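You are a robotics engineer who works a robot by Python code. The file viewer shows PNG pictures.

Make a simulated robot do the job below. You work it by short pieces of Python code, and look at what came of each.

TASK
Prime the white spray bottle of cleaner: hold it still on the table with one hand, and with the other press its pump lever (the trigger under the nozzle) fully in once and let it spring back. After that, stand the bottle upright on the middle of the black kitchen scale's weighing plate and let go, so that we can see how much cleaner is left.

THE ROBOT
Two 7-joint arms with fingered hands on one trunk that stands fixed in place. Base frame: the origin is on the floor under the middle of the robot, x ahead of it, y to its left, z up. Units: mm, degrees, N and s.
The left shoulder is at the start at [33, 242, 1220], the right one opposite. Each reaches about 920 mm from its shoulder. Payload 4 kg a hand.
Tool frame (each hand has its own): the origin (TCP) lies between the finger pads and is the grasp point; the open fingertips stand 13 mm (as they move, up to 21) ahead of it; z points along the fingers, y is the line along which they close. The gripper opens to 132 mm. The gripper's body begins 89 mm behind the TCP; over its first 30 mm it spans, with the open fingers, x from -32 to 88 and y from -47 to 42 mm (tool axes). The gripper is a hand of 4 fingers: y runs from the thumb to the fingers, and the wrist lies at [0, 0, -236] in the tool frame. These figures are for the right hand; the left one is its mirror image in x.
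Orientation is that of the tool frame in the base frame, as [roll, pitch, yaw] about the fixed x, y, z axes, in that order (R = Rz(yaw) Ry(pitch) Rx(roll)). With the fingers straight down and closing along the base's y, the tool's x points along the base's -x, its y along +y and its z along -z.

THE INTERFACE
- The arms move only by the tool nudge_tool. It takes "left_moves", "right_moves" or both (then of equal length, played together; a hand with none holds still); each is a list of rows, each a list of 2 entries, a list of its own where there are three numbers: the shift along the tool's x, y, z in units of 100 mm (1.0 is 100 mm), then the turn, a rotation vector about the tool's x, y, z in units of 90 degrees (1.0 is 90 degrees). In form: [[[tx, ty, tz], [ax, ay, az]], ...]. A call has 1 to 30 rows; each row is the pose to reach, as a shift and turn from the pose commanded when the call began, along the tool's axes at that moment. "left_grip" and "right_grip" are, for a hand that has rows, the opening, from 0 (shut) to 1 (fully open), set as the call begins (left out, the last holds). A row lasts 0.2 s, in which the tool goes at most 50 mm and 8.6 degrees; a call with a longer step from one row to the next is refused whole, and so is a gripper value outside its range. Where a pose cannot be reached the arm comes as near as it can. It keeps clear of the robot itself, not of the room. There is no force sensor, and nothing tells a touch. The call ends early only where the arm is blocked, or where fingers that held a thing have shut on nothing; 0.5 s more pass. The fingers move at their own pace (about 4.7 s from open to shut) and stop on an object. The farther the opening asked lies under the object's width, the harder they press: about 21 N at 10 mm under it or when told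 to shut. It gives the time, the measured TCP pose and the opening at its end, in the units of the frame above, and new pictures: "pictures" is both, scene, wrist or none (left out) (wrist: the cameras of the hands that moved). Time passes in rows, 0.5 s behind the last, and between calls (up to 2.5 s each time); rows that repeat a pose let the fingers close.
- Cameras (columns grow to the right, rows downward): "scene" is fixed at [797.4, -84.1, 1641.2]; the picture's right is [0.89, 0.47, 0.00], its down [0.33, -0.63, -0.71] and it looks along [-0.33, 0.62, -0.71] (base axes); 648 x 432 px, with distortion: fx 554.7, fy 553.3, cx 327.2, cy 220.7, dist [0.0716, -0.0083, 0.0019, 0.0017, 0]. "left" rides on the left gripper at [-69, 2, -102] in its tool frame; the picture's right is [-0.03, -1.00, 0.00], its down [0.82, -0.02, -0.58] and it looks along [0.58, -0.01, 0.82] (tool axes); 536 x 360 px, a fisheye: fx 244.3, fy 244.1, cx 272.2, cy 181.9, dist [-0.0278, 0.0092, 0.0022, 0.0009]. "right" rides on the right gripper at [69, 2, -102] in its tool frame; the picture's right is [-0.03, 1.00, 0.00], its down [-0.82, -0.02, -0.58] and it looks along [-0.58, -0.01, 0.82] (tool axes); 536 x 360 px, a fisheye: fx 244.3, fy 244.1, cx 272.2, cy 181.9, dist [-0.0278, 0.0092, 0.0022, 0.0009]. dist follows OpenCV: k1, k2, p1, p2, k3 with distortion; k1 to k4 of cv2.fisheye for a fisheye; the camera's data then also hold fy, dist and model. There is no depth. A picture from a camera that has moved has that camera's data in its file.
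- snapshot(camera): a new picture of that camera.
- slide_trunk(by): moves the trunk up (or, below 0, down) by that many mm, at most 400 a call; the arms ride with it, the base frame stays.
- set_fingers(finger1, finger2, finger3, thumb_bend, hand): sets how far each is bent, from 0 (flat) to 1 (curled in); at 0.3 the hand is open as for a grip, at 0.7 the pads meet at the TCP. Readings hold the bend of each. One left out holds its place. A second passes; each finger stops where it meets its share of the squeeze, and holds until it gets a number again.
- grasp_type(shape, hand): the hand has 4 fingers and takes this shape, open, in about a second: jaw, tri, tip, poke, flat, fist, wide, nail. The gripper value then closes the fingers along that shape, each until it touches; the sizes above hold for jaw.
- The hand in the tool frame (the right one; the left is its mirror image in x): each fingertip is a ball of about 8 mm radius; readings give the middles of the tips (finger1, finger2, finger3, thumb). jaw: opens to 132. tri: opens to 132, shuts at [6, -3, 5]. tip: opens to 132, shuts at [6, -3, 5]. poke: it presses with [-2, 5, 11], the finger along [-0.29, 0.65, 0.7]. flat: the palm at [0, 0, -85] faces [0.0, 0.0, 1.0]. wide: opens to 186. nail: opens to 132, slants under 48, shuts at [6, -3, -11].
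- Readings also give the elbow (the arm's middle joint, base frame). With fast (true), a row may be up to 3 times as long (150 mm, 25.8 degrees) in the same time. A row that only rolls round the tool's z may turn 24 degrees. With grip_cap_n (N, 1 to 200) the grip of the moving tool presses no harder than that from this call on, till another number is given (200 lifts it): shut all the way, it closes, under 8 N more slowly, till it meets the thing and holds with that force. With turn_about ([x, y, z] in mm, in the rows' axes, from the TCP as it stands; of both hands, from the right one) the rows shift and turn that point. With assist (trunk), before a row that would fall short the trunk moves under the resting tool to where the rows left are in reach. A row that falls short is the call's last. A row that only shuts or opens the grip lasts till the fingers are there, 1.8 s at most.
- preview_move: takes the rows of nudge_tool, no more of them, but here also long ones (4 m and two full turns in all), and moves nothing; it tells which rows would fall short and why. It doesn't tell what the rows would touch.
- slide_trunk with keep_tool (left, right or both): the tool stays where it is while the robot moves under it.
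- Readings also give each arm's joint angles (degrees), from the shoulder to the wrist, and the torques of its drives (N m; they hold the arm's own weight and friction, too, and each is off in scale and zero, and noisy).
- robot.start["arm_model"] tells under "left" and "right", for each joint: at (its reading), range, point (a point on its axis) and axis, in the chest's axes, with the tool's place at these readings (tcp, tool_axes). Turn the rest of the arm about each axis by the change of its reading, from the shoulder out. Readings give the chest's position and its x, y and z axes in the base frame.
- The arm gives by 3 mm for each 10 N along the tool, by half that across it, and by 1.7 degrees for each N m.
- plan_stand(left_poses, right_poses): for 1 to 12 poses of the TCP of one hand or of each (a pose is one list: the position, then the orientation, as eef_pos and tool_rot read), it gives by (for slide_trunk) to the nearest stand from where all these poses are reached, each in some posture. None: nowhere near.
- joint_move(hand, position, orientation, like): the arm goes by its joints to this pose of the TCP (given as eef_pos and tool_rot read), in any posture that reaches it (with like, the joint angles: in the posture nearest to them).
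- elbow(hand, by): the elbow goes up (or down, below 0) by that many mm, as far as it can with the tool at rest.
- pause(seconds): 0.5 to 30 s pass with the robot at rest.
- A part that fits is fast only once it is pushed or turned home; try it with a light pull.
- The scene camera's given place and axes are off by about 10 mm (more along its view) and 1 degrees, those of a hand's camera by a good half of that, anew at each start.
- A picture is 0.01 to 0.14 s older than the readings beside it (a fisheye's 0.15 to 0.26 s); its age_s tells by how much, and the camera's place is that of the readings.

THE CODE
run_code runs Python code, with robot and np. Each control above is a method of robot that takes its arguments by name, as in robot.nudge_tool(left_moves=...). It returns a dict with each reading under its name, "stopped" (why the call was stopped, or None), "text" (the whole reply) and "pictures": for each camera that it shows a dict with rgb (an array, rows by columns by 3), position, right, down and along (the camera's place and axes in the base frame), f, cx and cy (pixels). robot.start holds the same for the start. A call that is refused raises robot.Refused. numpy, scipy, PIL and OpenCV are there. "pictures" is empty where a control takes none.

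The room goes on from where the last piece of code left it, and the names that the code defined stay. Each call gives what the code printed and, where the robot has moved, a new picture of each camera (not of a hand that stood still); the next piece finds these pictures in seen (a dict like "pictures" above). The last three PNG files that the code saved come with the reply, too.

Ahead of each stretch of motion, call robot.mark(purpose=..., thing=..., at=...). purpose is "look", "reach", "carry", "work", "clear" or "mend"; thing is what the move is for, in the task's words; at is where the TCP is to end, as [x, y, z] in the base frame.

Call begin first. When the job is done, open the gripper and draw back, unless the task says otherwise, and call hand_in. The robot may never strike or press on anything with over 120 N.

Request:
begin()

```text
The code runs in /workdir/runs/start0.
time: 0.0
left_eef_pos: [447.6, 483.9, 1176.8]
left_tool_rot: [-180.0, -0.1, -180.0]
left_finger_gap: 131.9
left_shape: jaw
left_bend: [0.3, 0.3, 0.3, 0.3]
left_fingertips: [[-17.8, 74.0, 5.2], [17.6, 74.9, 5.0], [17.9, -73.4, 5.7], [-17.7, -74.1, 4.8]]
left_joint angles: [113.2, 71.6, -83.8, 92.1, -82.0, 115.2, -67.4]
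left_joint torques: [8.92, -6.09, 8.37, -0.08, 0.05, -0.12, 0.03]
left_elbow: [164.3, 569.7, 1270.9]
right_eef_pos: [539.0, 77.8, 1122.2]
right_tool_rot: [179.9, -0.1, -180.0]
right_finger_gap: 131.9
right_shape: jaw
right_bend: [0.3, 0.3, 0.3, 0.3]
right_fingertips: [[18.4, 74.1, 4.3], [-17.5, 74.0, 4.8], [-16.9, -73.4, 4.4], [18.2, -74.3, 5.1]]
right_joint angles: [91.8, -5.8, -60.9, 62.5, 74.5, -115.1, -25.4]
right_joint torques: [27.2, 0.33, 6.61, 1.64, 0.04, 0.12, 0.02]
right_elbow: [381.4, -182.0, 1230.8]
trunk travel left (down, up): [-446.0, 309.0]
chest position: [14.2, 0.5, 1218.6]
chest axes: [[0.9987, 0.0, -0.0501], [0.0, 1.0, -0.0001], [0.0501, 0.0001, 0.9987]]
at 0 s; pictures: scene, right, left
```

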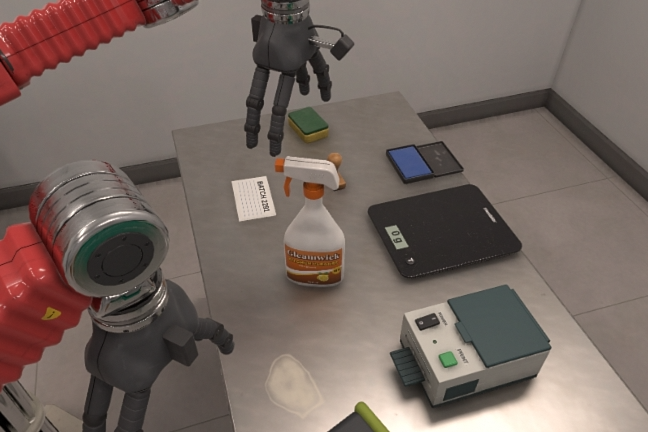

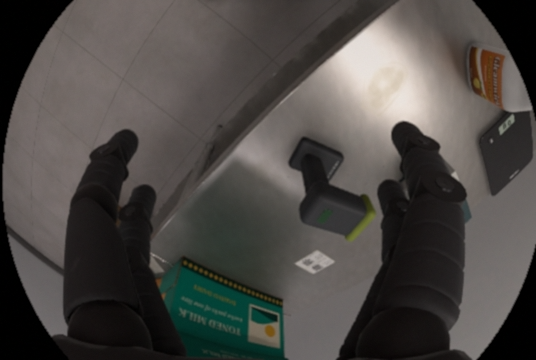

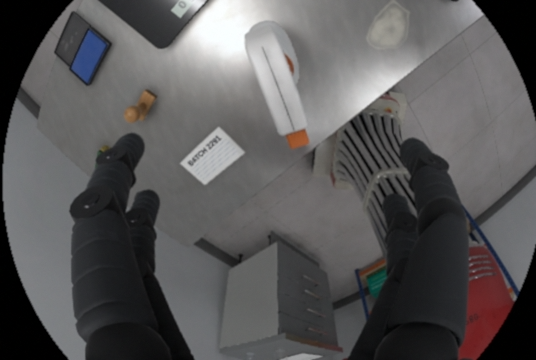

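```python
import cv2, json
from PIL import Image
S=robot.start
print(S.keys())
print(S['arm_model'])
for k,p in S['pictures'].items():
    print(k,{a:b for a,b in p.items() if a!='rgb'})
def crop(p,box,s,name):
    im=Image.fromarray(p['rgb'] if isinstance(p,dict) else p).crop(box)
    im=im.resize((im.width*s,im.height*s),Image.BICUBIC); im.save(name)
P0=S['pictures']
crop(P0['scene'],(240,130,400,310),6,'a.png')
crop(P0['left'],(210,0,350,170),6,'b.png')
crop(P0['right'],(400,10,536,210),5,'c.png')
```

```text
dict_keys(['stopped', 'text', 'time', 'left_eef_pos', 'left_tool_rot', 'left_finger_gap', 'left_shape', 'left_bend', 'left_fingertips', 'left_joint angles', 'left_joint torques', 'left_elbow', 'right_eef_pos', 'right_tool_rot', 'right_finger_gap', 'right_shape', 'right_bend', 'right_fingertips', 'right_joint angles', 'right_joint torques', 'right_elbow', 'trunk travel left (down, up)', 'chest position', 'chest axes', 'pictures', 'arm_model'])
{'left': {'at': [113.21, 71.59, -83.77, 92.07, -82.02, 115.22, -67.37], 'range': [[-66.0, 170.0], [-23.0, 147.0], [-147.0, 147.0], [2.0, 144.0], [-164.0, 164.0], [-115.0, 115.0], [-172.0, 172.0]], 'point': [[18.8, 170.3, 1.5], [18.8, 242.3, 1.5], [49.6, 342.9, 14.7], [146.8, 568.1, 60.2], [241.6, 560.7, 113.4], [422.0, 483.4, 217.1], [424.7, 483.4, 162.2]], 'axis': [[0.0, -1.0, -0.0001], [-0.395, -0.0001, 0.9187], [-0.2901, -0.9488, -0.1248], [0.4872, -0.0342, -0.8726], [-0.8127, 0.348, -0.4674], [0.3842, 0.923, 0.0193], [-0.05, 0.0, 0.9987]], 'slides': [False, False, False, False, False, False, False], 'tcp': [433.8, 483.4, -18.9], 'tool_axes': [[-0.9987, 0.0, -0.05], [0.0, 1.0, 0.0], [0.05, 0.0, -0.9987]]}, 'right': {'at': [91.76, -5.8, -60.89, 62.51, 74.52, -115.13, -25.44], 'range': [[-66.0, 170.0], [-23.0, 147.0], [-147.0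, 147.0], [2.0, 144.0], [-164.0, 164.0], [-115.0, 115.0], [-172.0, 172.0]], 'point': [[18.8, -170.5, 1.5], [18.8, -242.5, 1.4], [124.3, -231.8, 4.8], [367.3, -179.9, 27.5], [434.3, -104.1, 67.8], [515.7, 77.3, 166.2], [518.5, 77.3, 111.3]], 'axis': [[0.0, -1.0, -0.0001], [0.0316, 0.0001, -0.9995], [0.9944, 0.1011, 0.0315], [0.0215, -0.4841, 0.8748], [0.367, 0.8177, 0.4435], [0.902, -0.4294, 0.0452], [0.05, -0.0001, -0.9987]], 'slides': [False, False, False, False, False, False, False], 'tcp': [527.6, 77.3, -69.8], 'tool_axes': [[-0.9987, -0.0002, -0.05], [-0.0002, 1.0, -0.0001], [0.05, -0.0001, -0.9987]]}}
scene {'position': array([ 797.4,  -84.1, 1641.2]), 'right': array([0.8851, 0.4653, 0.    ]), 'down': array([ 0.3297, -0.6272, -0.7057]), 'along': array([-0.3284,  0.6246, -0.7085]), 'f': 554.7, 'cx': 327.2, 'cy': 220.7, 'fy': 553.3, 'dist': array([ 0.0716, -0.0083,  0.0019,  0.0017,  0.    ]), 'model': 'radial', 'age_s': 0.026}
right {'position': array([ 469.8,   80.3, 1222.3]), 'right': array([ 0.026 ,  0.9997, -0.0015]), 'down': array([ 0.8169, -0.0205,  0.5764]), 'along': array([ 0.5762, -0.0162, -0.8171]), 'f': 244.3, 'cx': 272.2, 'cy': 181.9, 'fy': 244.1, 'dist': array([-0.0278,  0.0092,  0.0022,  0.0009]), 'model': 'fisheye', 'age_s': 0.181}
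left {'position': array([ 515.5,  483. , 1278.3]), 'right': array([ 0.0244, -0.9997,  0.    ]), 'down': array([-0.8154, -0.0199,  0.5784]), 'along': array([-0.5782, -0.0141, -0.8157]), 'f': 244.3, 'cx': 272.2, 'cy': 181.9, 'fy': 244.1, 'dist': array([-0.0278,  0.0092,  0.0022,  0.0009]), 'model': 'fisheye', 'age_s': 0.179}
at 0 s; pictures: a.png, b.png, c.png
```

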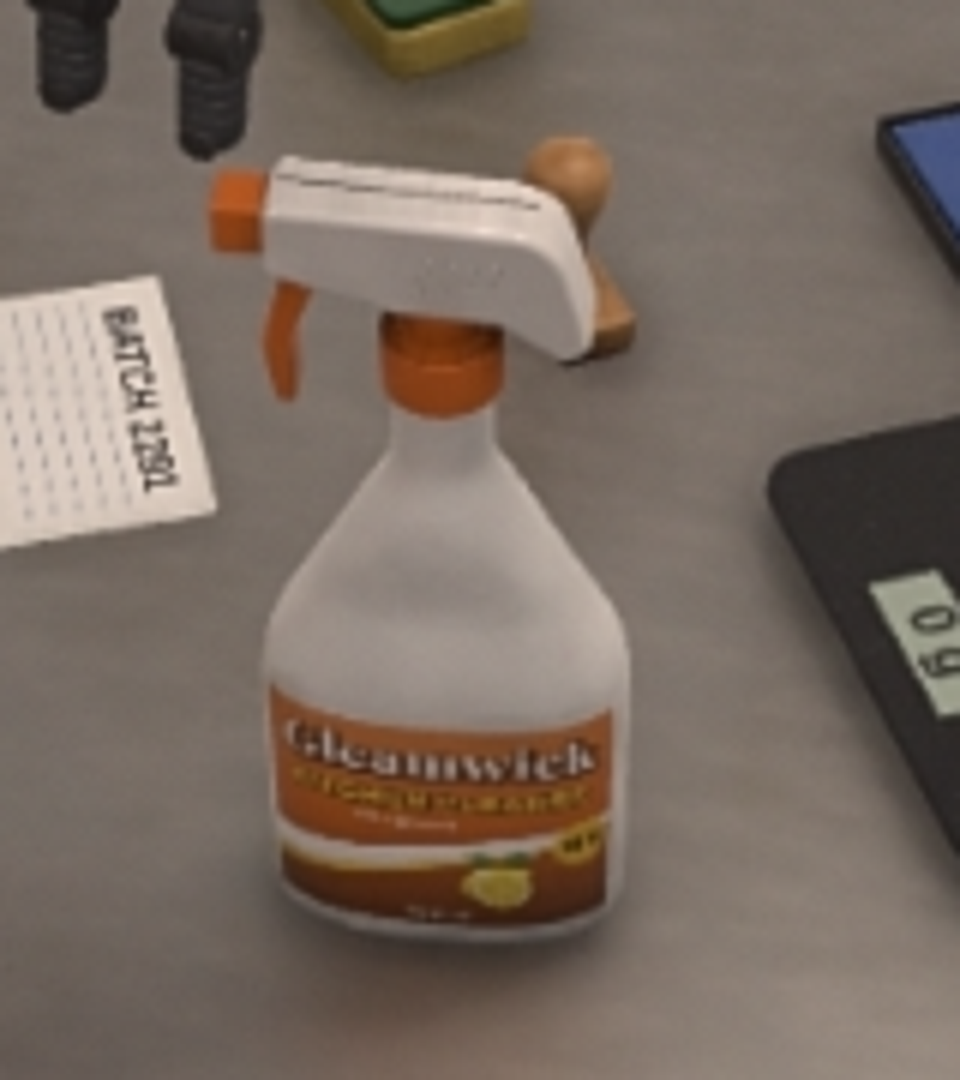

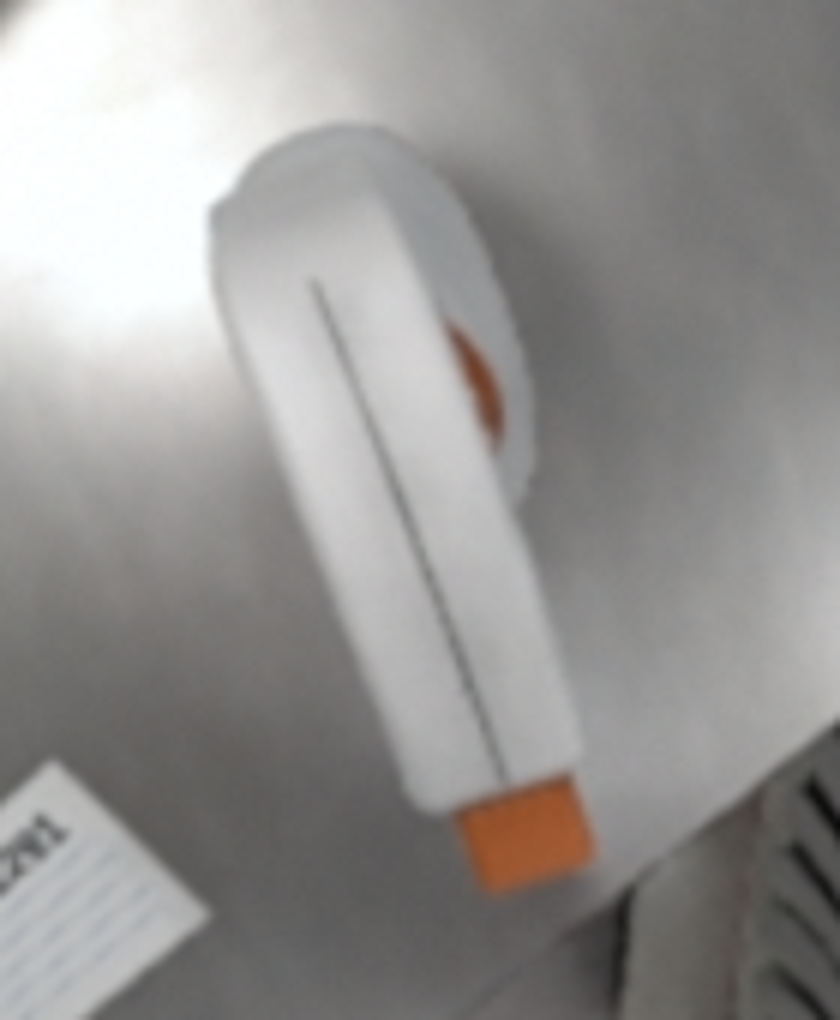

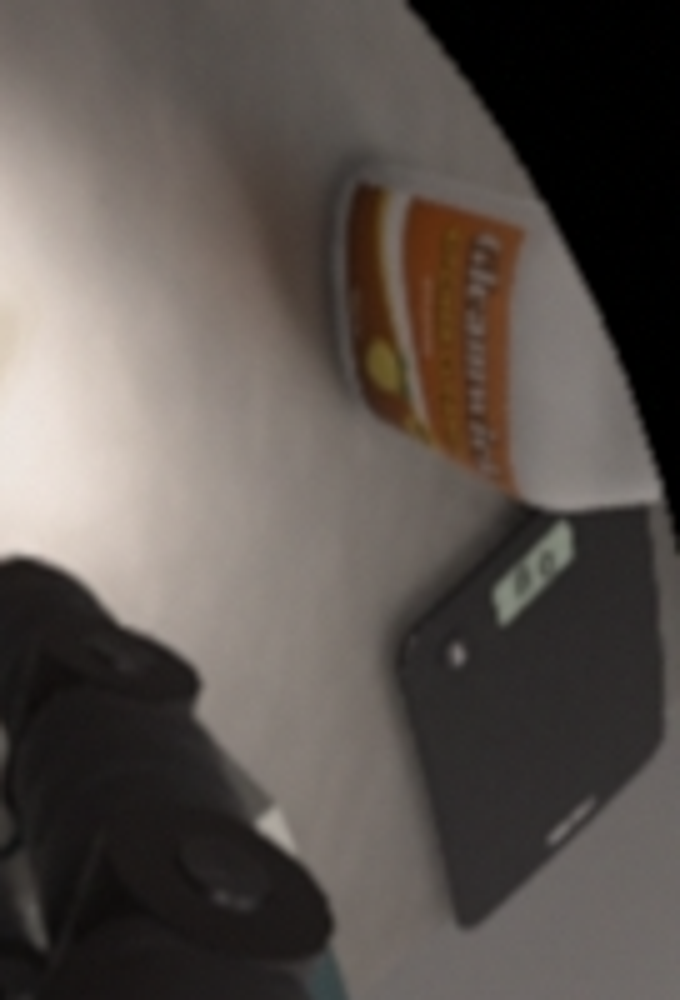

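```python
from scipy.spatial.transform import Rotation as Rot
from scipy.optimize import least_squares
np.set_printoptions(precision=1,suppress=True,linewidth=160)
def K(p): return np.array([[p['f'],0,p['cx']],[0,p['fy'],p['cy']],[0,0,1.]])
def Rc(p):
    M=np.array([p['right'],p['down'],p['along']],float).T
    u,s,v=np.linalg.svd(M); return u@v
def ray(p,uv):
    a=np.array(uv,float).reshape(1,1,2)
    if p['model']=='fisheye': n=cv2.fisheye.undistortPoints(a,K(p),np.array(p['dist'],float))[0,0]
    else: n=cv2.undistortPoints(a,K(p),np.array(p['dist'],float))[0,0]
    d=Rc(p)@np.array([n[0],n[1],1]); return np.array(p['position'],float),d/np.linalg.norm(d)
def proj(p,X):
    X=np.atleast_2d(np.array(X,float)); c=(X-np.array(p['position']))@Rc(p)
    if p['model']=='fisheye':
        r=np.hypot(c[:,0],c[:,1]); th=np.arctan2(r,c[:,2]); k=p['dist']
        td=th*(1+k[0]*th**2+k[1]*th**4+k[2]*th**6+k[3]*th**8)
        return np.c_[p['cx']+p['f']*td*c[:,0]/r,p['cy']+p['fy']*td*c[:,1]/r]
    return cv2.projectPoints(c,np.zeros(3),np.zeros(3),K(p),np.array(p['dist'],float))[0][:,0]
def tri(*obs):
    A=np.zeros((3,3));b=np.zeros(3);rs=[ray(p,uv) for p,uv in obs]
    for o,d in rs:
        M=np.eye(3)-np.outer(d,d);A+=M;b+=M@o
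    X=np.linalg.solve(A,b)
    return X,np.array([np.linalg.norm(np.cross(X-o,d)) for o,d in rs])
def onz(p,uv,z):
    o,d=ray(p,uv); return o+d*(z-o[2])/d[2]
def un(box,s,uv): return (box[0]+(uv[0]+.5)/s-.5, box[1]+(uv[1]+.5)/s-.5)
sc,L0,R0=P0['scene'],P0['left'],P0['right']
sa=lambda u,v:un((240,130),6,(u,v)); lb=lambda u,v:un((210,0),6,(u,v)); rc=lambda u,v:un((400,10),5,(u,v))
print('line front',tri((sc,sa(277,177)),(L0,lb(507,785))))
print('line back',tri((sc,sa(540,207)),(L0,lb(315,280))))
print('nozzle top front',tri((sc,sa(214,188)),(L0,lb(542,877))))
print('card',tri((sc,sa(158,277)),(L0,(180.5,162.5))),tri((sc,sa(217,511)),(L0,lb(52,760))))
crop(sc,(350,130,540,290),5,'a.png')
crop(L0,(40,0,260,200),5,'b.png')
crop(sc,(160,80,350,240),5,'c.png')
```

```text
line front (array([ 442.5,  464.7, 1116.3]), array([3.7, 3.7]))
line back (array([ 503.7,  488.1, 1115.1]), array([2.7, 2.7]))
nozzle top front (array([ 427.2,  458.8, 1110.9]), array([3.8, 3.8]))
card (array([252. , 674. , 848.8]), array([4.7, 4.7])) (array([334.2, 581.2, 848.4]), array([4.7, 4.7]))
at 0 s; pictures: a.png, b.png, c.png
```

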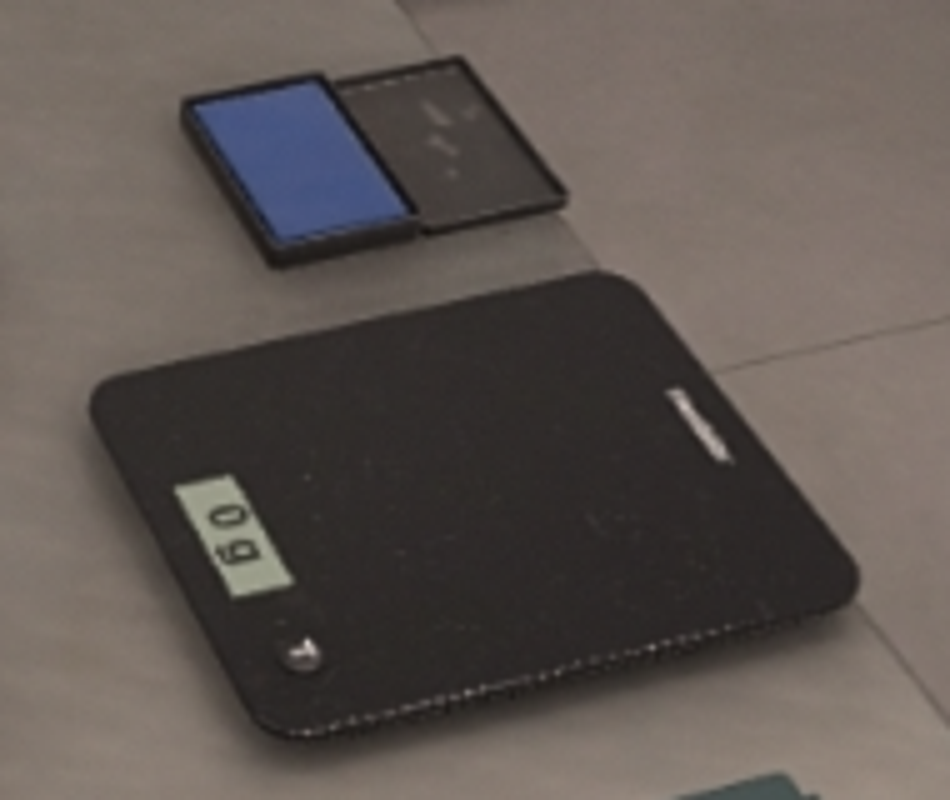

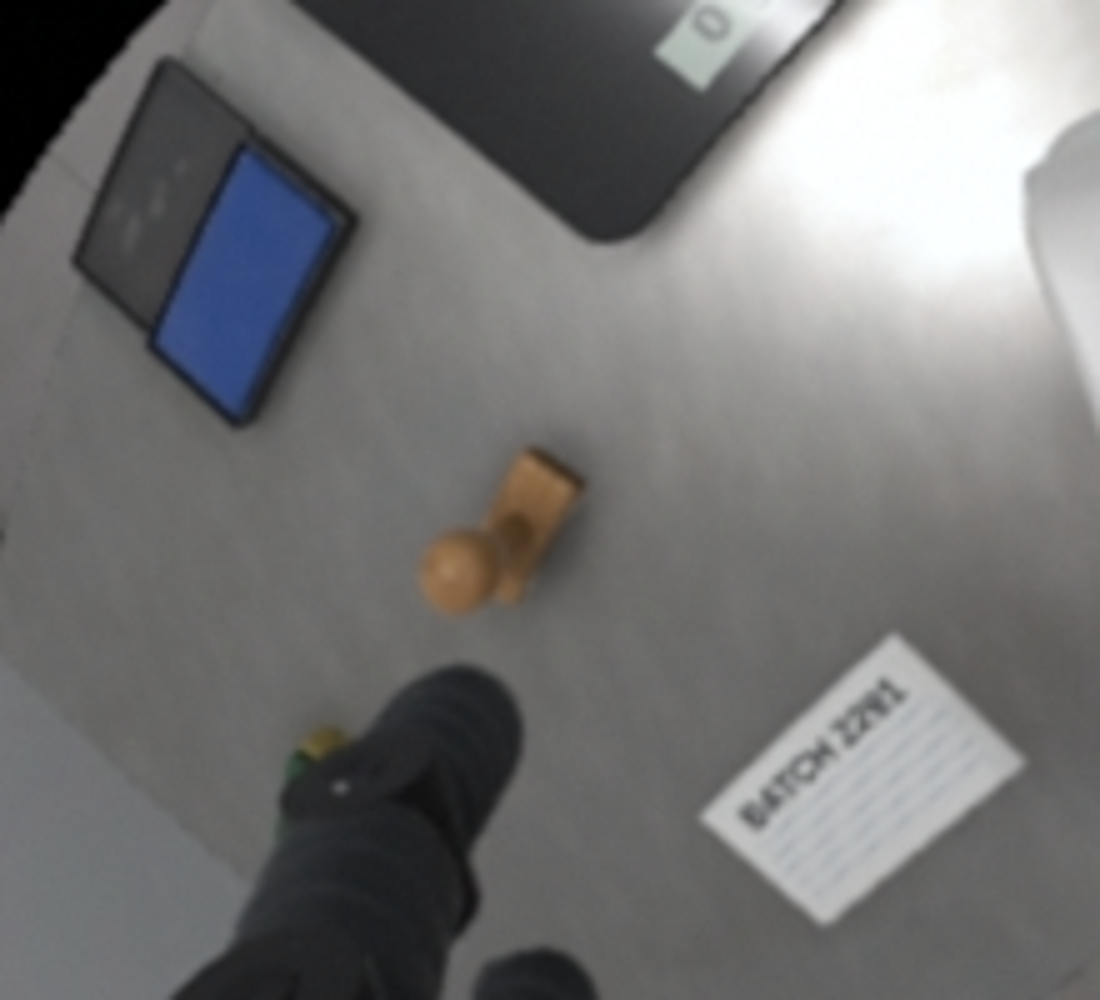

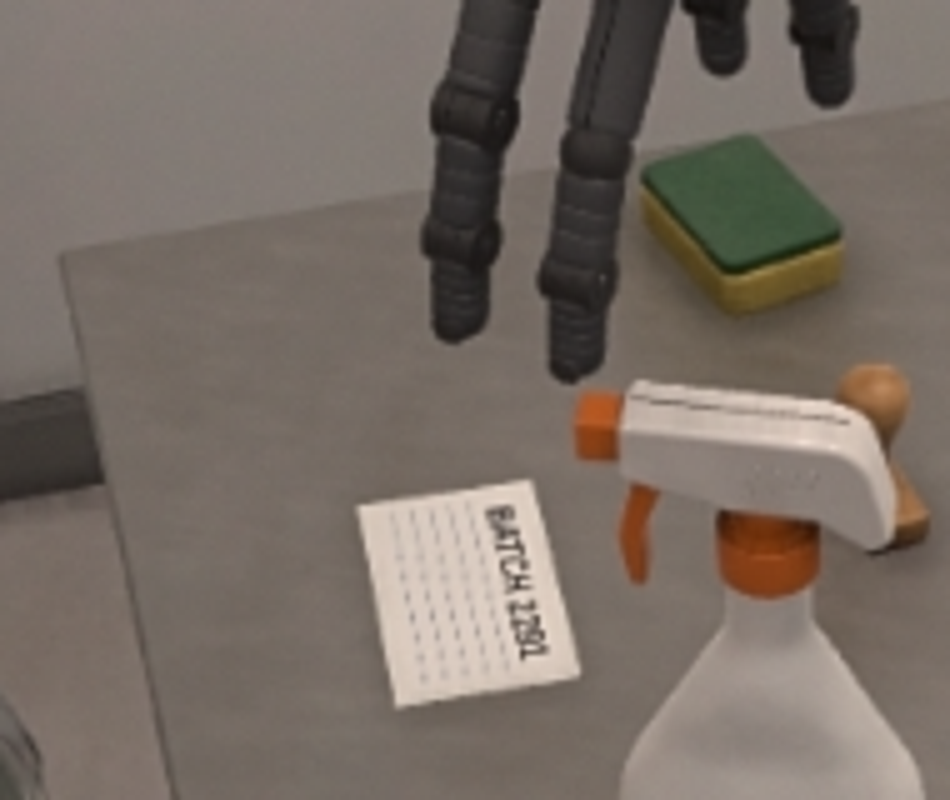

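```python
def pose(S,h): return np.array(S[h+'_eef_pos'],float),Rot.from_euler('xyz',S[h+'_tool_rot'],degrees=True).as_matrix()
def tips(S,h):
    p,R=pose(S,h); return p+np.array(S[h+'_fingertips'])@R.T
def show(p,box,s,name,pts=None,lines=None):
    im=Image.fromarray(p['rgb']).crop(box); im=np.array(im.resize((im.width*s,im.height*s),Image.BICUBIC))
    f=lambda uv:(int(round((uv[0]-box[0]+.5)*s-.5)),int(round((uv[1]-box[1]+.5)*s-.5)))
    if pts is not None:
        for uv in proj(p,pts): cv2.circle(im,f(uv),3,(0,255,0),-1)
    if lines is not None:
        for l in lines: cv2.polylines(im,[np.array([f(uv) for uv in proj(p,l)],np.int32)],False,(0,255,255),1)
    Image.fromarray(im).save(name)
show(sc,(0,0,648,432),2,'a.png',np.r_[tips(S,'left'),tips(S,'right')])
show(L0,(0,0,536,360),3,'b.png',tips(S,'left'))
show(R0,(0,0,536,360),3,'c.png',tips(S,'right'))
```

```text
at 0 s; pictures: a.png, b.png, c.png
```

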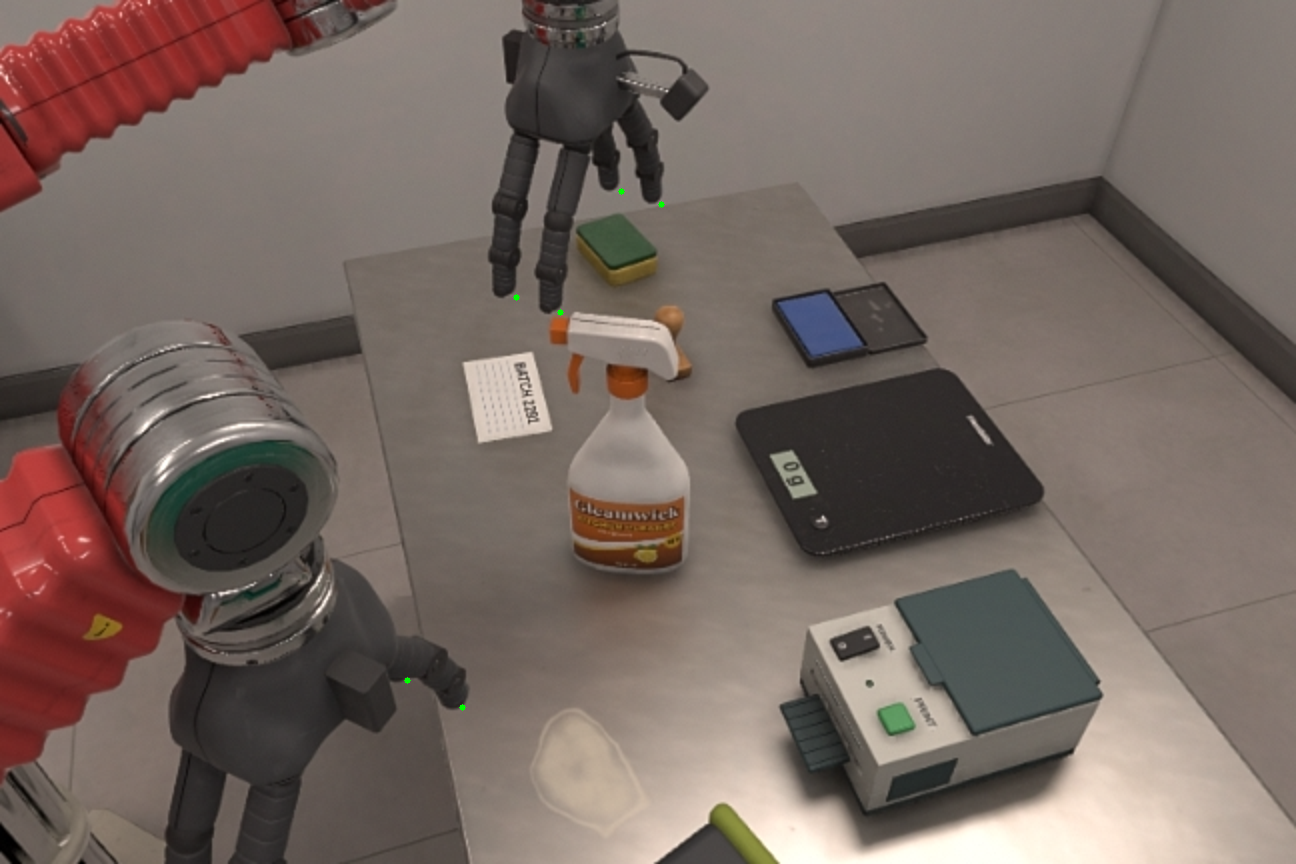

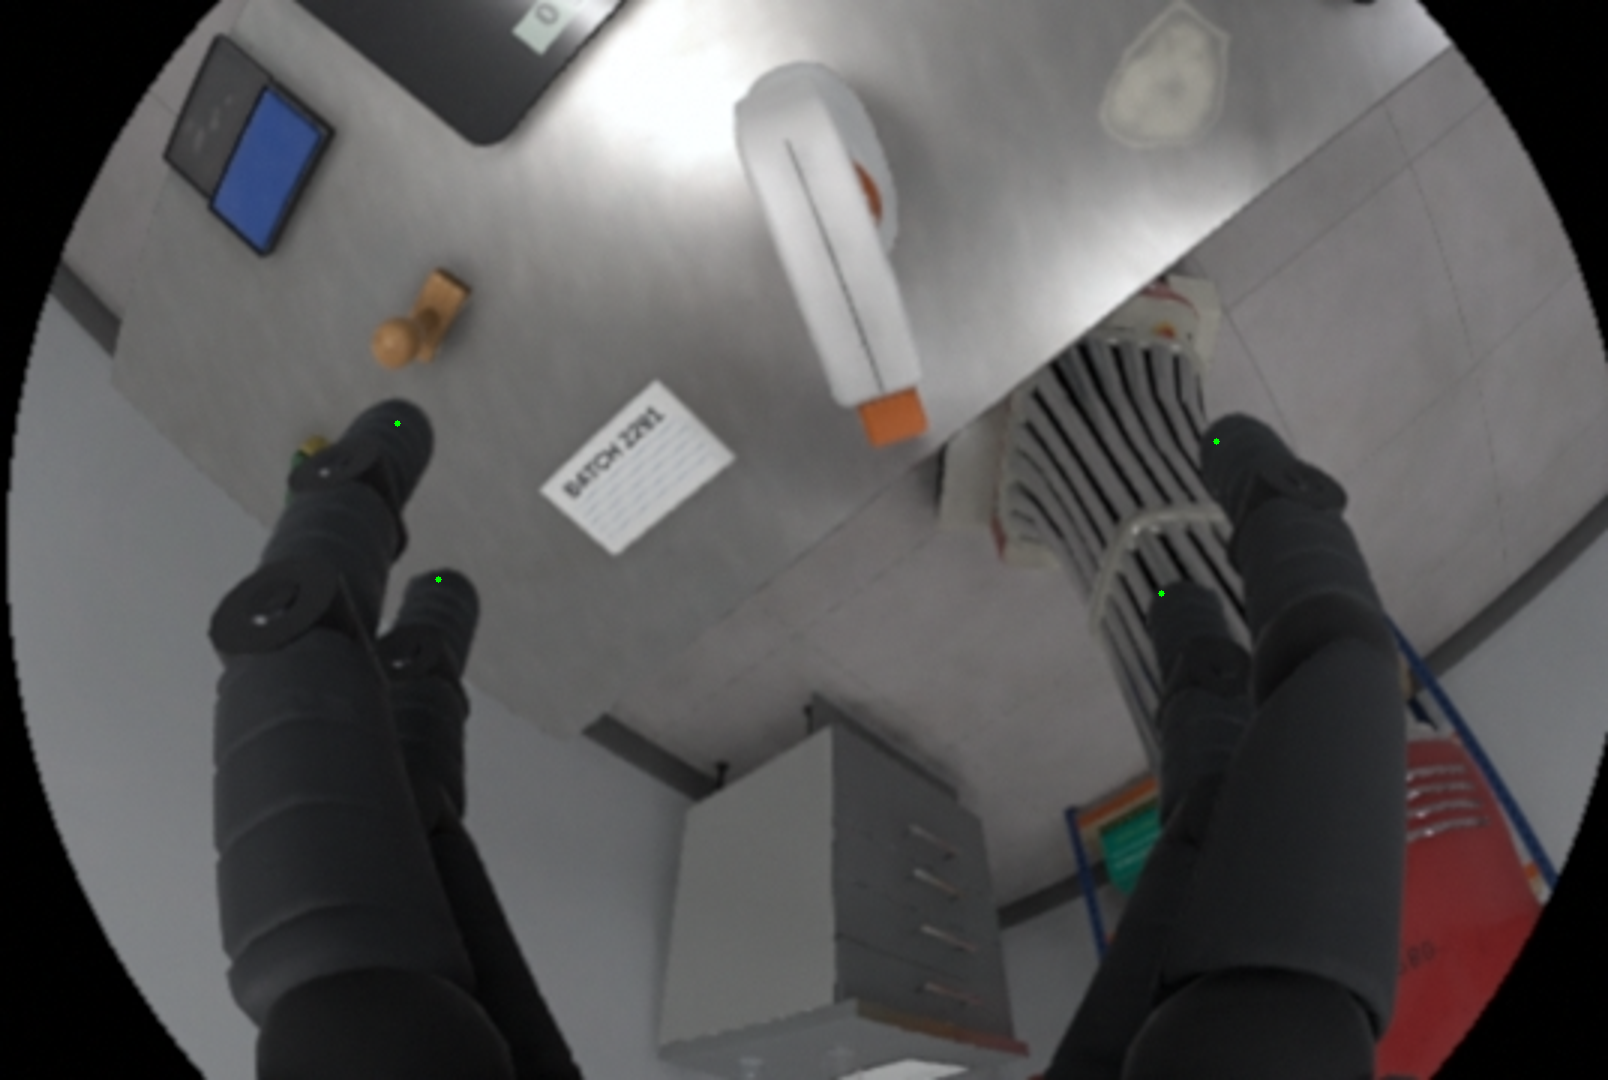

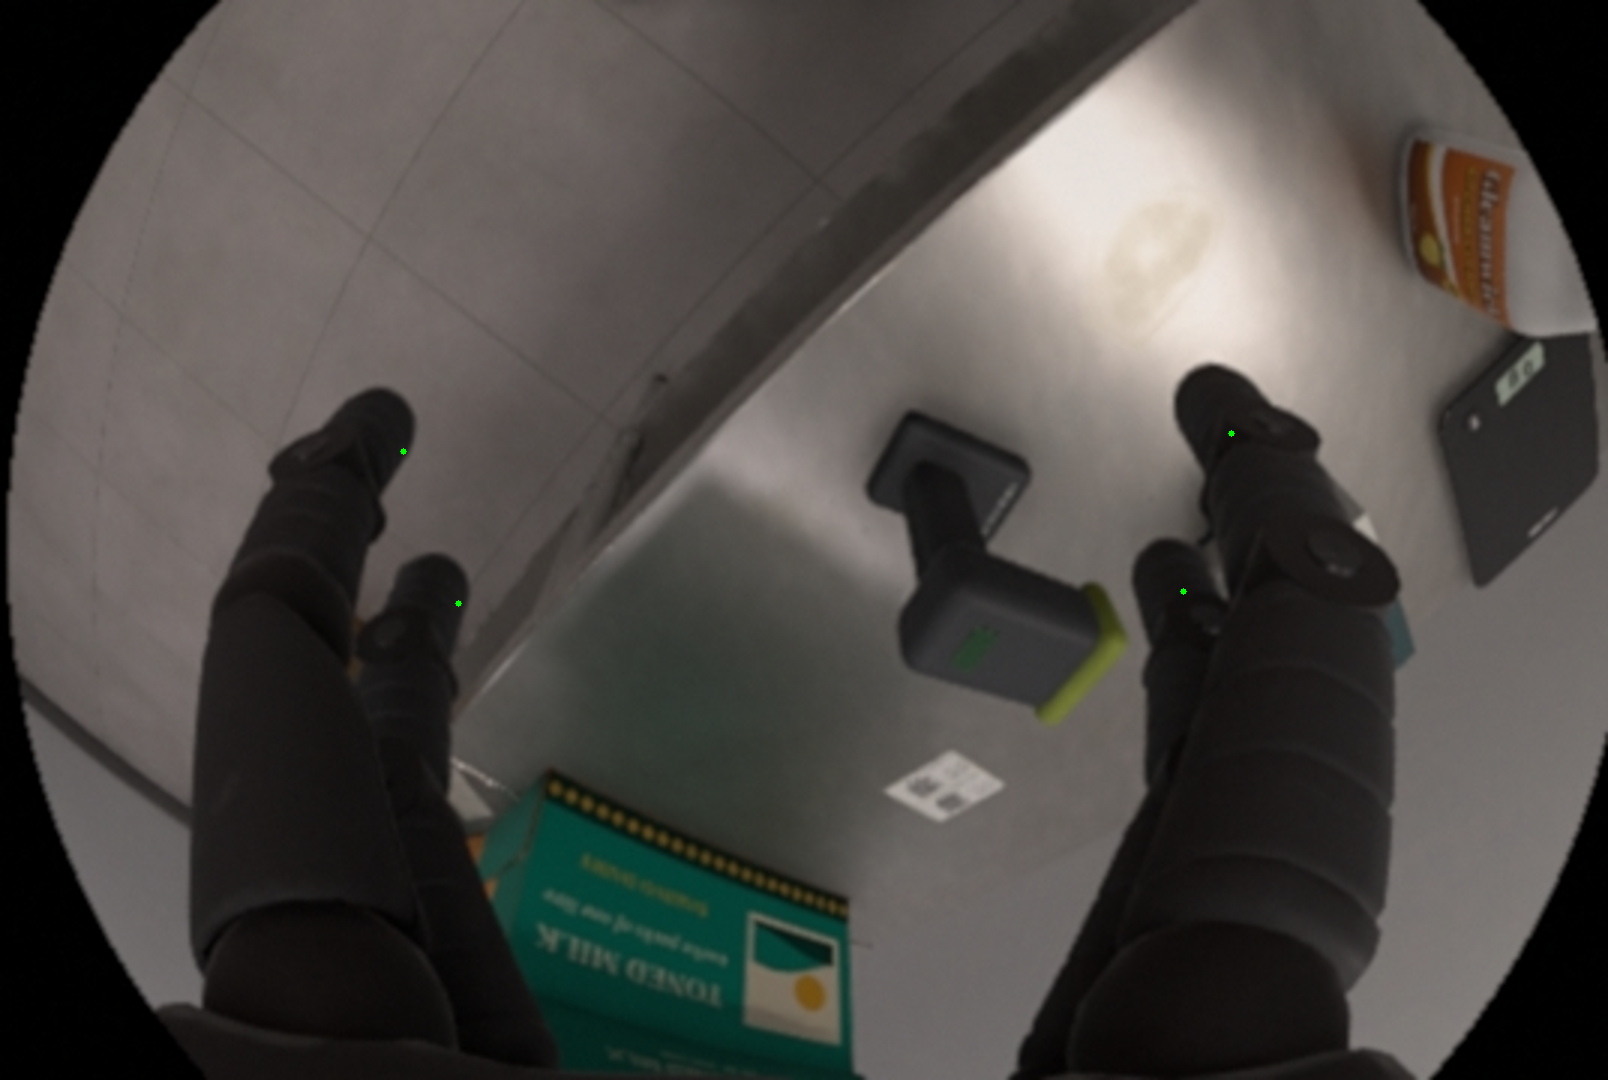

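```python
s_a=lambda u,v:un((350,130),5,(u,v)); s_c=lambda u,v:un((160,80),5,(u,v)); l_b=lambda u,v:un((40,0),5,(u,v))
x3=lambda u,v:un((0,0),3,(u,v)); x2=lambda u,v:un((0,0),2,(u,v))
for k,p in P0.items(): p['name']=k
def corr(p,c):
    # c: 6 numbers, shift (mm) and turn (deg) in the camera's own axes
    q=dict(p); R=Rc(p); q['position']=np.array(p['position'])+R@c[:3]
    R2=R@Rot.from_rotvec(c[3:6],degrees=True).as_matrix()
    q['right'],q['down'],q['along']=R2.T; return q
F={ # name: (on_table, obs)
'cTR':(1,[(sc,s_c(531,480)),(L0,l_b(699,818))]),
'cBR':(1,[(sc,s_c(581,676)),(L0,l_b(895,632))]),
'cBL':(1,[(sc,s_c(396,708)),(L0,l_b(1026,762))]),
'cTL':(1,[(sc,s_c(357,506)),(L0,l_b(824,927))]),
'p1':(0,[(sc,s_a(192,106)),(L0,l_b(239,411))]),
'p2':(0,[(sc,s_a(316,81)),(L0,l_b(157,341))]),
'p3':(0,[(sc,s_a(411,212)),(L0,l_b(249,148))]),
'p4':(0,[(sc,s_a(279,241)),(L0,l_b(335,224))]),
'ball':(0,[(sc,sa(568,177)),(L0,l_b(459,572))]),
'd1':(0,[(sc,s_a(174,487)),(L0,l_b(701,91)),(R0,rc(568,518))]),
'd2':(0,[(sc,s_a(231,474)),(L0,l_b(654,51)),(R0,rc(576,552))]),
'd3':(0,[(sc,s_a(294,584)),(R0,rc(503,626))]),
'd4':(0,[(sc,s_a(235,598)),(R0,rc(493,597))]),
'btn':(0,[(sc,s_a(302,653)),(R0,rc(457,654))]),
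'logo':(0,[(sc,s_a(700,426)),(R0,rc(571,821))]),
'lemon':(0,[(sc,sa(499,888)),(R0,rc(385,368))]),
'lf':(0,[(sc,sa(277,177)),(L0,lb(507,785))]),
'lb':(0,[(sc,sa(540,207)),(L0,lb(315,280))]),
'st1':(1,[(sc,x2(606,836)),(L0,x3(1231,37))]),
'st2':(1,[(sc,x2(649,802)),(L0,x3(1181,0))]),
'tc1':(1,[(sc,s_c(62,254)),(L0,x3(563,741))]),
'tc2':(1,[(sc,x2(798,183)),(L0,x3(110,381))]),
}
nomR=np.array([[18,74,5],[-18,74,5],[-18,-74,5],[18,-74,5.]]); nomL=nomR*[-1,1,1]
pl,Rl=pose(S,'left'); pr,Rr=pose(S,'right')
tl=pl+nomL@Rl.T; tr=pr+nomR@Rr.T
KN=[(L0,tl[0],x3(398,435),1.2),(L0,tl[1],x3(444,601),1.2),(L0,tl[2],x3(1183,612),1.2),(L0,tl[3],x3(1237,449),1.2),
(R0,tr[0],x3(1211,400),1.2),(R0,tr[1],x3(1168,571),1.2),(R0,tr[2],x3(436,586),1.2),(R0,tr[3],x3(379,424),1.2),
(sc,tl[0],s_c(828,81),.8),(sc,tl[1],s_c(722,52),.8),(sc,tl[2],s_c(458,317),.8),(sc,tl[3],s_c(576,356),.8),(sc,tr[1],x2(454,694),1.)]
CI={'scene':0,'left':1,'right':2}
def bundle(verbose=True):
    names=list(F); X0=np.array([tri(*F[n][1])[0] for n in names])
    def res(v):
        C=v[:18].reshape(3,6); zt=v[18]; X=v[19:].reshape(-1,3); r=[]
        r+=list(C[0]/[8,8,12,.8,.8,.8])+list(C[1]/[4,4,6,.5,.5,.5])+list(C[2]/[4,4,6,.5,.5,.5])
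        cache={}
        def cp(p):
            if id(p) not in cache: cache[id(p)]=corr(p,C[CI[p['name']]])
            return cache[id(p)]
        for n,x in zip(names,X):
            if F[n][0]: r.append((x[2]-zt)/.5)
            for p,uv in F[n][1]: r+=list((proj(cp(p),x)[0]-uv)/.5)
        for p,x,uv,s in KN: r+=list((proj(cp(p),x)[0]-uv)/s)
        return np.array(r)
    o=least_squares(res,np.r_[np.zeros(18),848,X0.ravel()],loss='soft_l1',f_scale=1.5)
    C=o.x[:18].reshape(3,6); X=dict(zip(names,o.x[19:].reshape(-1,3)))
    if verbose:
        print(np.round(C,2).tolist(),o.x[18],o.cost)
        for n in names: print(n,X[n],[proj(corr(p,C[CI[p['name']]]),X[n])[0]-uv for p,uv in F[n][1]])
        print([proj(corr(p,C[CI[p['name']]]),x)[0]-uv for p,x,uv,s in KN])
    return C,o.x[18],X
C,ZT,X=bundle()
def cc(p,name=None):
    if name: p['name']=name
    return corr(p,C[CI[p['name']]])
```

```text
[[-0.11, 9.83, 3.02, 0.15, 0.48, 0.39], [-2.39, -3.1, 3.19, -0.03, -0.11, 0.19], [3.99, 4.7, 2.3, -0.01, 0.22, 0.01]] 838.8379403300418 12.53901881204917
cTR [253.6 682.6 838.8] [array([-0.1, -0. ]), array([-0. , -0.1])]
cBR [337.7 585.7 838.9] [array([0.2, 0.2]), array([-0. ,  0.3])]
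cBL [280.4 536.  838.8] [array([0.1, 0.1]), array([-0. ,  0.1])]
cTL [195.7 632.7 838.9] [array([-0.1,  0.1]), array([-0.1, -0. ])]
p1 [465.9 867.6 855.1] [array([ 0.1, -0.1]), array([0.1, 0.1])]
p2 [506.7 917.5 849.2] [array([-0.,  0.]), array([-0., -0.])]
p3 [576.8 848.  848.5] [array([-0.3,  0.3]), array([-0.4, -0.2])]
p4 [533.  805.2 848.2] [array([ 0., -0.]), array([0., 0.])]
ball [394.5 736.9 898. ] [array([-0., -0.]), array([-0., -0.])]
d1 [553.3 640.7 855. ] [array([ 0.2, -0.2]), array([ 0.1, -0.1]), array([-0. , -0.3])]
d2 [570.3 657.7 854.7] [array([ 0.1, -0.2]), array([0.1, 0.3]), array([-0.3,  0.3])]
d3 [613.5 613.2 855.2] [array([-0. , -0.1]), array([-0.1,  0. ])]
d4 [598.1 591.5 860. ] [array([0. , 0.2]), array([ 0.3, -0.1])]
btn [629.5 579.4 858.1] [array([0. , 0.1]), array([ 0.1, -0. ])]
logo [725.3 769.4 852.9] [array([0., 0.]), array([ 0.1, -0. ])]
lemon [510.3 460.8 870.6] [array([-0. , -0.1]), array([-0.1,  0. ])]
lf [ 445.2  467.7 1107.7] [array([-0.1, -0. ]), array([-0., -0.])]
lb [ 506.4  492.  1103.3] [array([-0.4, -0. ]), array([-0.1, -0.1])]
st1 [594.6 234.1 838.8] [array([0.1, 0. ]), array([0. , 0.1])]
st2 [610.4 271.8 838.9] [array([-0.3,  0.1]), array([-0.1, -0.3])]
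tc1 [-33.5 723.4 838.8] [array([ 0.3, -0.1]), array([0.3, 0.4])]
tc2 [ 383.7 1135.8  838.8] [array([-0.4, -0.4]), array([-0. , -0.6])]
[array([-0.2,  0.8]), array([ 0.7, -1. ]), array([-0.3, -0.8]), array([0.1, 1.3]), array([0.3, 1.3]), array([ 0.1, -0.5]), array([-0.6, -1.1]), array([0.3, 0.6]), array([-0. ,  0.5]), array([0.3, 0.4]), array([ 0.8, -0.5]), array([-0.1, -0.8]), array([-0.1,  0.7])]
at 0 s; pictures: none, as the robot has not moved
```

```python
scc,Lc,Rcc=cc(sc),cc(L0),cc(R0)
a=onz(Lc,lb(507,785),1107.5); b=onz(Lc,lb(315,280),1104); print(a,b)
u=(b-a);u[2]=0;u/=np.linalg.norm(u); n=np.array([-u[1],u[0],0]); print(np.degrees(np.arctan2(u[1],u[0])))
def onpl(p,uv,off=0):
    o,d=ray(p,uv); return o+d*((a+off*n-o)@n)/(d@n)
for nm,uv,off in [('trig tip',(288,402),0),('trig front mid',(264,345),0),('trig back mid',(298,345),0),('trig top f',(277,283),0),('trig top b',(314,290),0),('collar L',(382,370),0),('collar R',(503,370),0),('neck L',(392,430),0),('neck R',(495,430),0),('sh L',(264,660),0),('sh R',(630,670),0),('base L',(277,880),0),('base R',(620,890),0),('nozzle',(210,222),0),('head back',(595,340),0),('collar bot',(443,418),-16),('collar top',(443,368),-16),('head bottom front',(268,274),-13)]:
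    x=onpl(scc,sa(*uv),off); print(nm,x,round((x-a)@u,1))
for uv in [(300,912),(370,935),(450,943),(530,940),(590,922)]:
    x=onz(scc,sa(*uv),841); print('base',x,round((x-a)@u,1),round((x-a)@n,1))
for uv in [(350,123),(430,160),(490,260),(535,400),(520,505),(240,185)]:
    x=onz(Lc,lb(*uv),950); print('top view',x,round((x-a)@u,1),round((x-a)@n,1))
for uv in [(415,805),(582,760),(212,210),(385,190),(300,520),(500,460)]:
    x=onz(Lc,lb(*uv),1095); print('head',x,round((x-a)@u,1),round((x-a)@n,1))
print('scale',[onz(scc,s_a(*uv),855) for uv in [(77,383),(622,262),(880,595),(266,742)]])
print('printer',[onz(scc,x2(*uv),930) for uv in [(808,628),(1015,571),(1101,692),(875,768)]],onz(scc,x2(868,812),839),onz(scc,x2(1073,754),839))
print('scanner',[onz(Rcc,x3(*uv),845) for uv in [(912,410),(1032,465),(866,490)]],tri((scc,x2(722,812)),(Rcc,x3(1092,590))))
print('edge',[onz(scc,x2(*uv),839) for uv in [(345,263),(404,540),(468,860)]])
```

```text
[ 445.   467.7 1107.5] [ 506.3  491.9 1104. ]
21.52833158375573
trig tip [ 444.3  467.4 1030.9] -0.8
trig front mid [ 439.2  465.4 1050.8] -6.2
trig back mid [ 447.7  468.8 1051.6] 2.9
trig top f [ 443.5  467.1 1072.6] -1.6
trig top b [ 452.4  470.6 1071. ] 8.0
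collar L [ 468.2  476.9 1044.7] 24.9
collar R [ 498.   488.6 1047.6] 57.0
neck L [ 470.1  477.6 1023.2] 27.0
neck R [ 496.   487.8 1025.8] 54.8
sh L [433.  463.  928.5] -12.9
sh R [531.6 501.9 935.5] 93.0
base L [431.7 462.5 828.4] -14.3
base R [530.8 501.6 836.3] 92.2
nozzle [ 428.4  461.2 1091.6] -17.8
head back [ 520.4  497.4 1060.1] 81.0
collar bot [ 490.8  468.6 1043.8] 42.9
collar top [ 491.1  468.7 1061.3] 43.2
head bottom front [ 448.7  455.2 1086.6] -1.2
base [450.  446.2 841. ] -3.3 -21.8
base [473.1 448.1 841. ] 18.9 -28.5
base [495.9 456.4 841. ] 43.2 -29.2
base [516.8 468.4 841. ] 67.0 -25.7
base [529.7 482.8 841. ] 84.3 -17.0
top view [533.1 491.  950. ] 90.4 -10.7
top view [525.1 474.2 950. ] 76.8 -23.4
top view [503.  460.9 950. ] 51.4 -27.6
top view [471.6 449.8 950. ] 18.1 -26.4
top view [447.  451.9 950. ] -3.9 -15.5
top view [519.1 513.8 950. ] 85.8 15.7
head [ 436.4  478.5 1095. ] -4.1 13.2
head [ 443.7  456.7 1095. ] -5.3 -9.8
head [ 514.7  504.3 1095. ] 78.2 8.5
head [ 517.2  484.3 1095. ] 73.2 -11.0
head [ 475.3  493.8 1095. ] 37.7 13.1
head [ 483.6  469.6 1095. ] 36.6 -12.4
scale [array([495. , 676.9, 855. ]), array([669.2, 850.3, 855. ]), array([809.1, 708.2, 855. ]), array([632.5, 536.7, 855. ])]
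printer [array([675.6, 411.6, 930. ]), array([800.8, 538.9, 930. ]), array([882.2, 457. , 930. ]), array([758.6, 324.1, 930. ])] [760.3 340.9 839. ] [884.8 460.8 839. ]
scanner [array([648.2, 134.2, 845. ]), array([684.5, 209.7, 845. ]), array([700.9, 108.5, 845. ])] (array([686.1, 218.6, 968.2]), array([8.9, 8.9]))
edge [array([-31., 720., 839.]), array([290.3, 398.1, 839. ]), array([513.7, 172.8, 839. ])]
at 0 s; pictures: none, as the robot has not moved
```

```python
B=a+40*u; B[2]=ZT; print(B)
AM=S['arm_model']
def chest(S): return np.array(S['chest position']),np.array(S['chest axes']).T
def fk(h,q,ch,full=False):
    m=AM[h]; R=np.eye(3); t=np.zeros(3); pts=[]
    for i in range(7):
        ax=np.array(m['axis'][i]);ax=ax/np.linalg.norm(ax); p=np.array(m['point'][i])
        pts.append(ch[0]+ch[1]@(R@p+t))
        Ri=Rot.from_rotvec(ax*np.radians(q[i]-m['at'][i])).as_matrix()
        t=t+R@(p-Ri@p); R=R@Ri
    P=ch[0]+ch[1]@(R@np.array(m['tcp'])+t); Q=ch[1]@R@np.array(m['tool_axes']).T
    return (P,Q,np.array(pts)) if full else (P,Q)
CH=chest(S)
for h in('left','right'): print(fk(h,S[h+'_joint angles'],CH))
def ori(az,tilt,xup):
    A,T=np.radians(az),np.radians(tilt)
    z=np.array([np.cos(A)*np.cos(T),np.sin(A)*np.cos(T),-np.sin(T)])
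    x=np.array([np.cos(A)*np.sin(T),np.sin(A)*np.sin(T),np.cos(T)])*(1 if xup else -1)
    return np.c_[x,np.cross(z,x),z]
def p6(p,R): return [float(v) for v in p]+[float(v) for v in Rot.from_matrix(R).as_euler('xyz',degrees=True)]
Z=np.array([0,0,1.])
def bp(uu,nn,z,B_=None): 
    p=B+uu*u+nn*n; p[2]=z; return p
for az in (111,100,90,75):
  for xup in (1,0):
    r=robot.plan_stand(right_poses=[p6(bp(-12,-10,1038),ori(az,5,xup))]); print(az,xup,r['text'])
for xup in (1,0):
    r=robot.plan_stand(left_poses=[p6(bp(-8,0,910),ori(21.5,20,xup)),p6([644,690,930],ori(21.5,20,xup))]); print('L',xup,r['text'])
```

```text
[482.2 482.4 838.8]
(array([ 446.4,  483.8, 1177.7]), array([[-1.,  0., -0.],
       [ 0.,  1., -0.],
       [ 0., -0., -1.]]))
(array([ 537.8,   77.8, 1122.7]), array([[-1.,  0.,  0.],
       [ 0.,  1., -0.],
       [-0., -0., -1.]]))
111 1 by: None
111 0 by: None
100 1 by: None
100 0 by: None
90 1 by: None
90 0 by: None
75 1 by: -400.0
75 0 by: -400.0
L 1 by: -100.0
L 0 by: -100.0
at 0 s; pictures: scene
```

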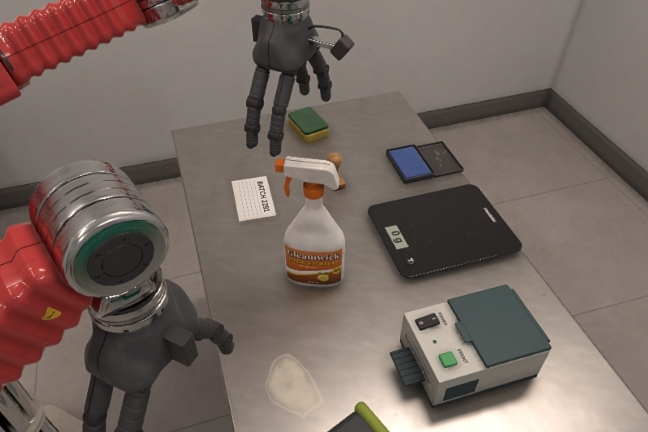

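```python
import time
def rodr(ax,t):
    Kx=np.array([[0,-ax[2],ax[1]],[ax[2],0,-ax[0]],[-ax[1],ax[0],0]]); return np.eye(3)+np.sin(t)*Kx+(1-np.cos(t))*Kx@Kx
MM={h:dict(ax=[np.array(v)/np.linalg.norm(v) for v in AM[h]['axis']],pt=np.array(AM[h]['point']),at=np.array(AM[h]['at']),rg=np.array(AM[h]['range']),tcp=np.array(AM[h]['tcp']),T=Rot.from_matrix(np.array(AM[h]['tool_axes']).T).as_matrix()) for h in AM}
def fk(h,q,ch,full=False):
    m=MM[h]; R=np.eye(3); t=np.zeros(3); pts=[]
    for i in range(7):
        p=m['pt'][i]
        if full: pts.append(ch[0]+ch[1]@(R@p+t))
        Ri=rodr(m['ax'][i],np.radians(q[i]-m['at'][i])); t=t+R@(p-Ri@p); R=R@Ri
    P=ch[0]+ch[1]@(R@m['tcp']+t); Q=ch[1]@R@m['T']
    return (P,Q,np.array(pts)) if full else (P,Q)
def ik(h,P,R,ch,q0,w=.02):
    rg=MM[h]['rg']; q0=np.clip(q0,rg[:,0]+.5,rg[:,1]-.5)
    def f(q):
        p,Q=fk(h,q,ch); return np.r_[p-P,150*(Q-R).ravel(),w*(q-q0)]
    o=least_squares(f,q0,bounds=(rg[:,0],rg[:,1]),max_nfev=60); return o.x,np.linalg.norm(o.fun[:12])
for az in (30,45,60,70):
    print('poke in place',az,[robot.plan_stand(right_poses=[p6(bp(-32,-8,1042),ori(az,t,1))])['text'] for t in (0,20)])
for (bx,by) in [(490,400),(500,370),(510,340),(520,310)]:
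  for ua in (-15,-25,-35):
    uu=np.array([np.cos(np.radians(ua)),np.sin(np.radians(ua)),0]); nn=np.cross(Z,uu); c=np.array([bx,by,0.])
    print(bx,by,ua,[robot.plan_stand(right_poses=[p6(c-12*uu-10*nn+1040*Z,ori(ua+90,10,xu))],left_poses=[p6(c-8*uu+910*Z,ori(ua,20,1)),p6(bp(-8,0,910),ori(21.5,20,1)),p6([644,690,930],ori(21.5,20,1))])['text'] for xu in (1,0)])
print('stain',[onz(scc,x2(*uv),839) for uv in [(575,708),(532,765),(606,836),(649,802),(610,730)]])
print('tray',[onz(scc,x2(*uv),880) for uv in [(780,705),(810,770)]])
```

```text
solution.py:74: UserWarning: Gimbal lock detected. Setting third angle to zero since it is not possible to uniquely determine all angles.
poke in place 30 ['by: None', 'by: None']
poke in place 45 ['by: None', 'by: None']
poke in place 60 ['by: None', 'by: None']
poke in place 70 ['by: -400.0', 'by: None']
490 400 -15 ['by: -100.0', 'by: -100.0']
490 400 -25 ['by: -100.0', 'by: -100.0']
490 400 -35 ['by: -100.0', 'by: -100.0']
500 370 -15 ['by: -100.0', 'by: -100.0']
500 370 -25 ['by: -100.0', 'by: -100.0']
500 370 -35 ['by: -100.0', 'by: -100.0']
510 340 -15 ['by: -100.0', 'by: -100.0']
510 340 -25 ['by: -100.0', 'by: -100.0']
510 340 -35 ['by: 0.0', 'by: -100.0']
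520 310 -15 ['by: -100.0', 'by: -100.0']
520 310 -25 ['by: -100.0', 'by: -100.0']
520 310 -35 ['by: -100.0', 'by: -100.0']
stain [array([520.2, 316.3, 839. ]), array([515.6, 257.6, 839. ]), array([594.5, 233.9, 839. ]), array([610.7, 272. , 839. ]), array([555.1, 311.8, 839. ])]
tray [array([673.9, 370.1, 880. ]), array([714.1, 329.9, 880. ])]
at 0 s; pictures: scene
```

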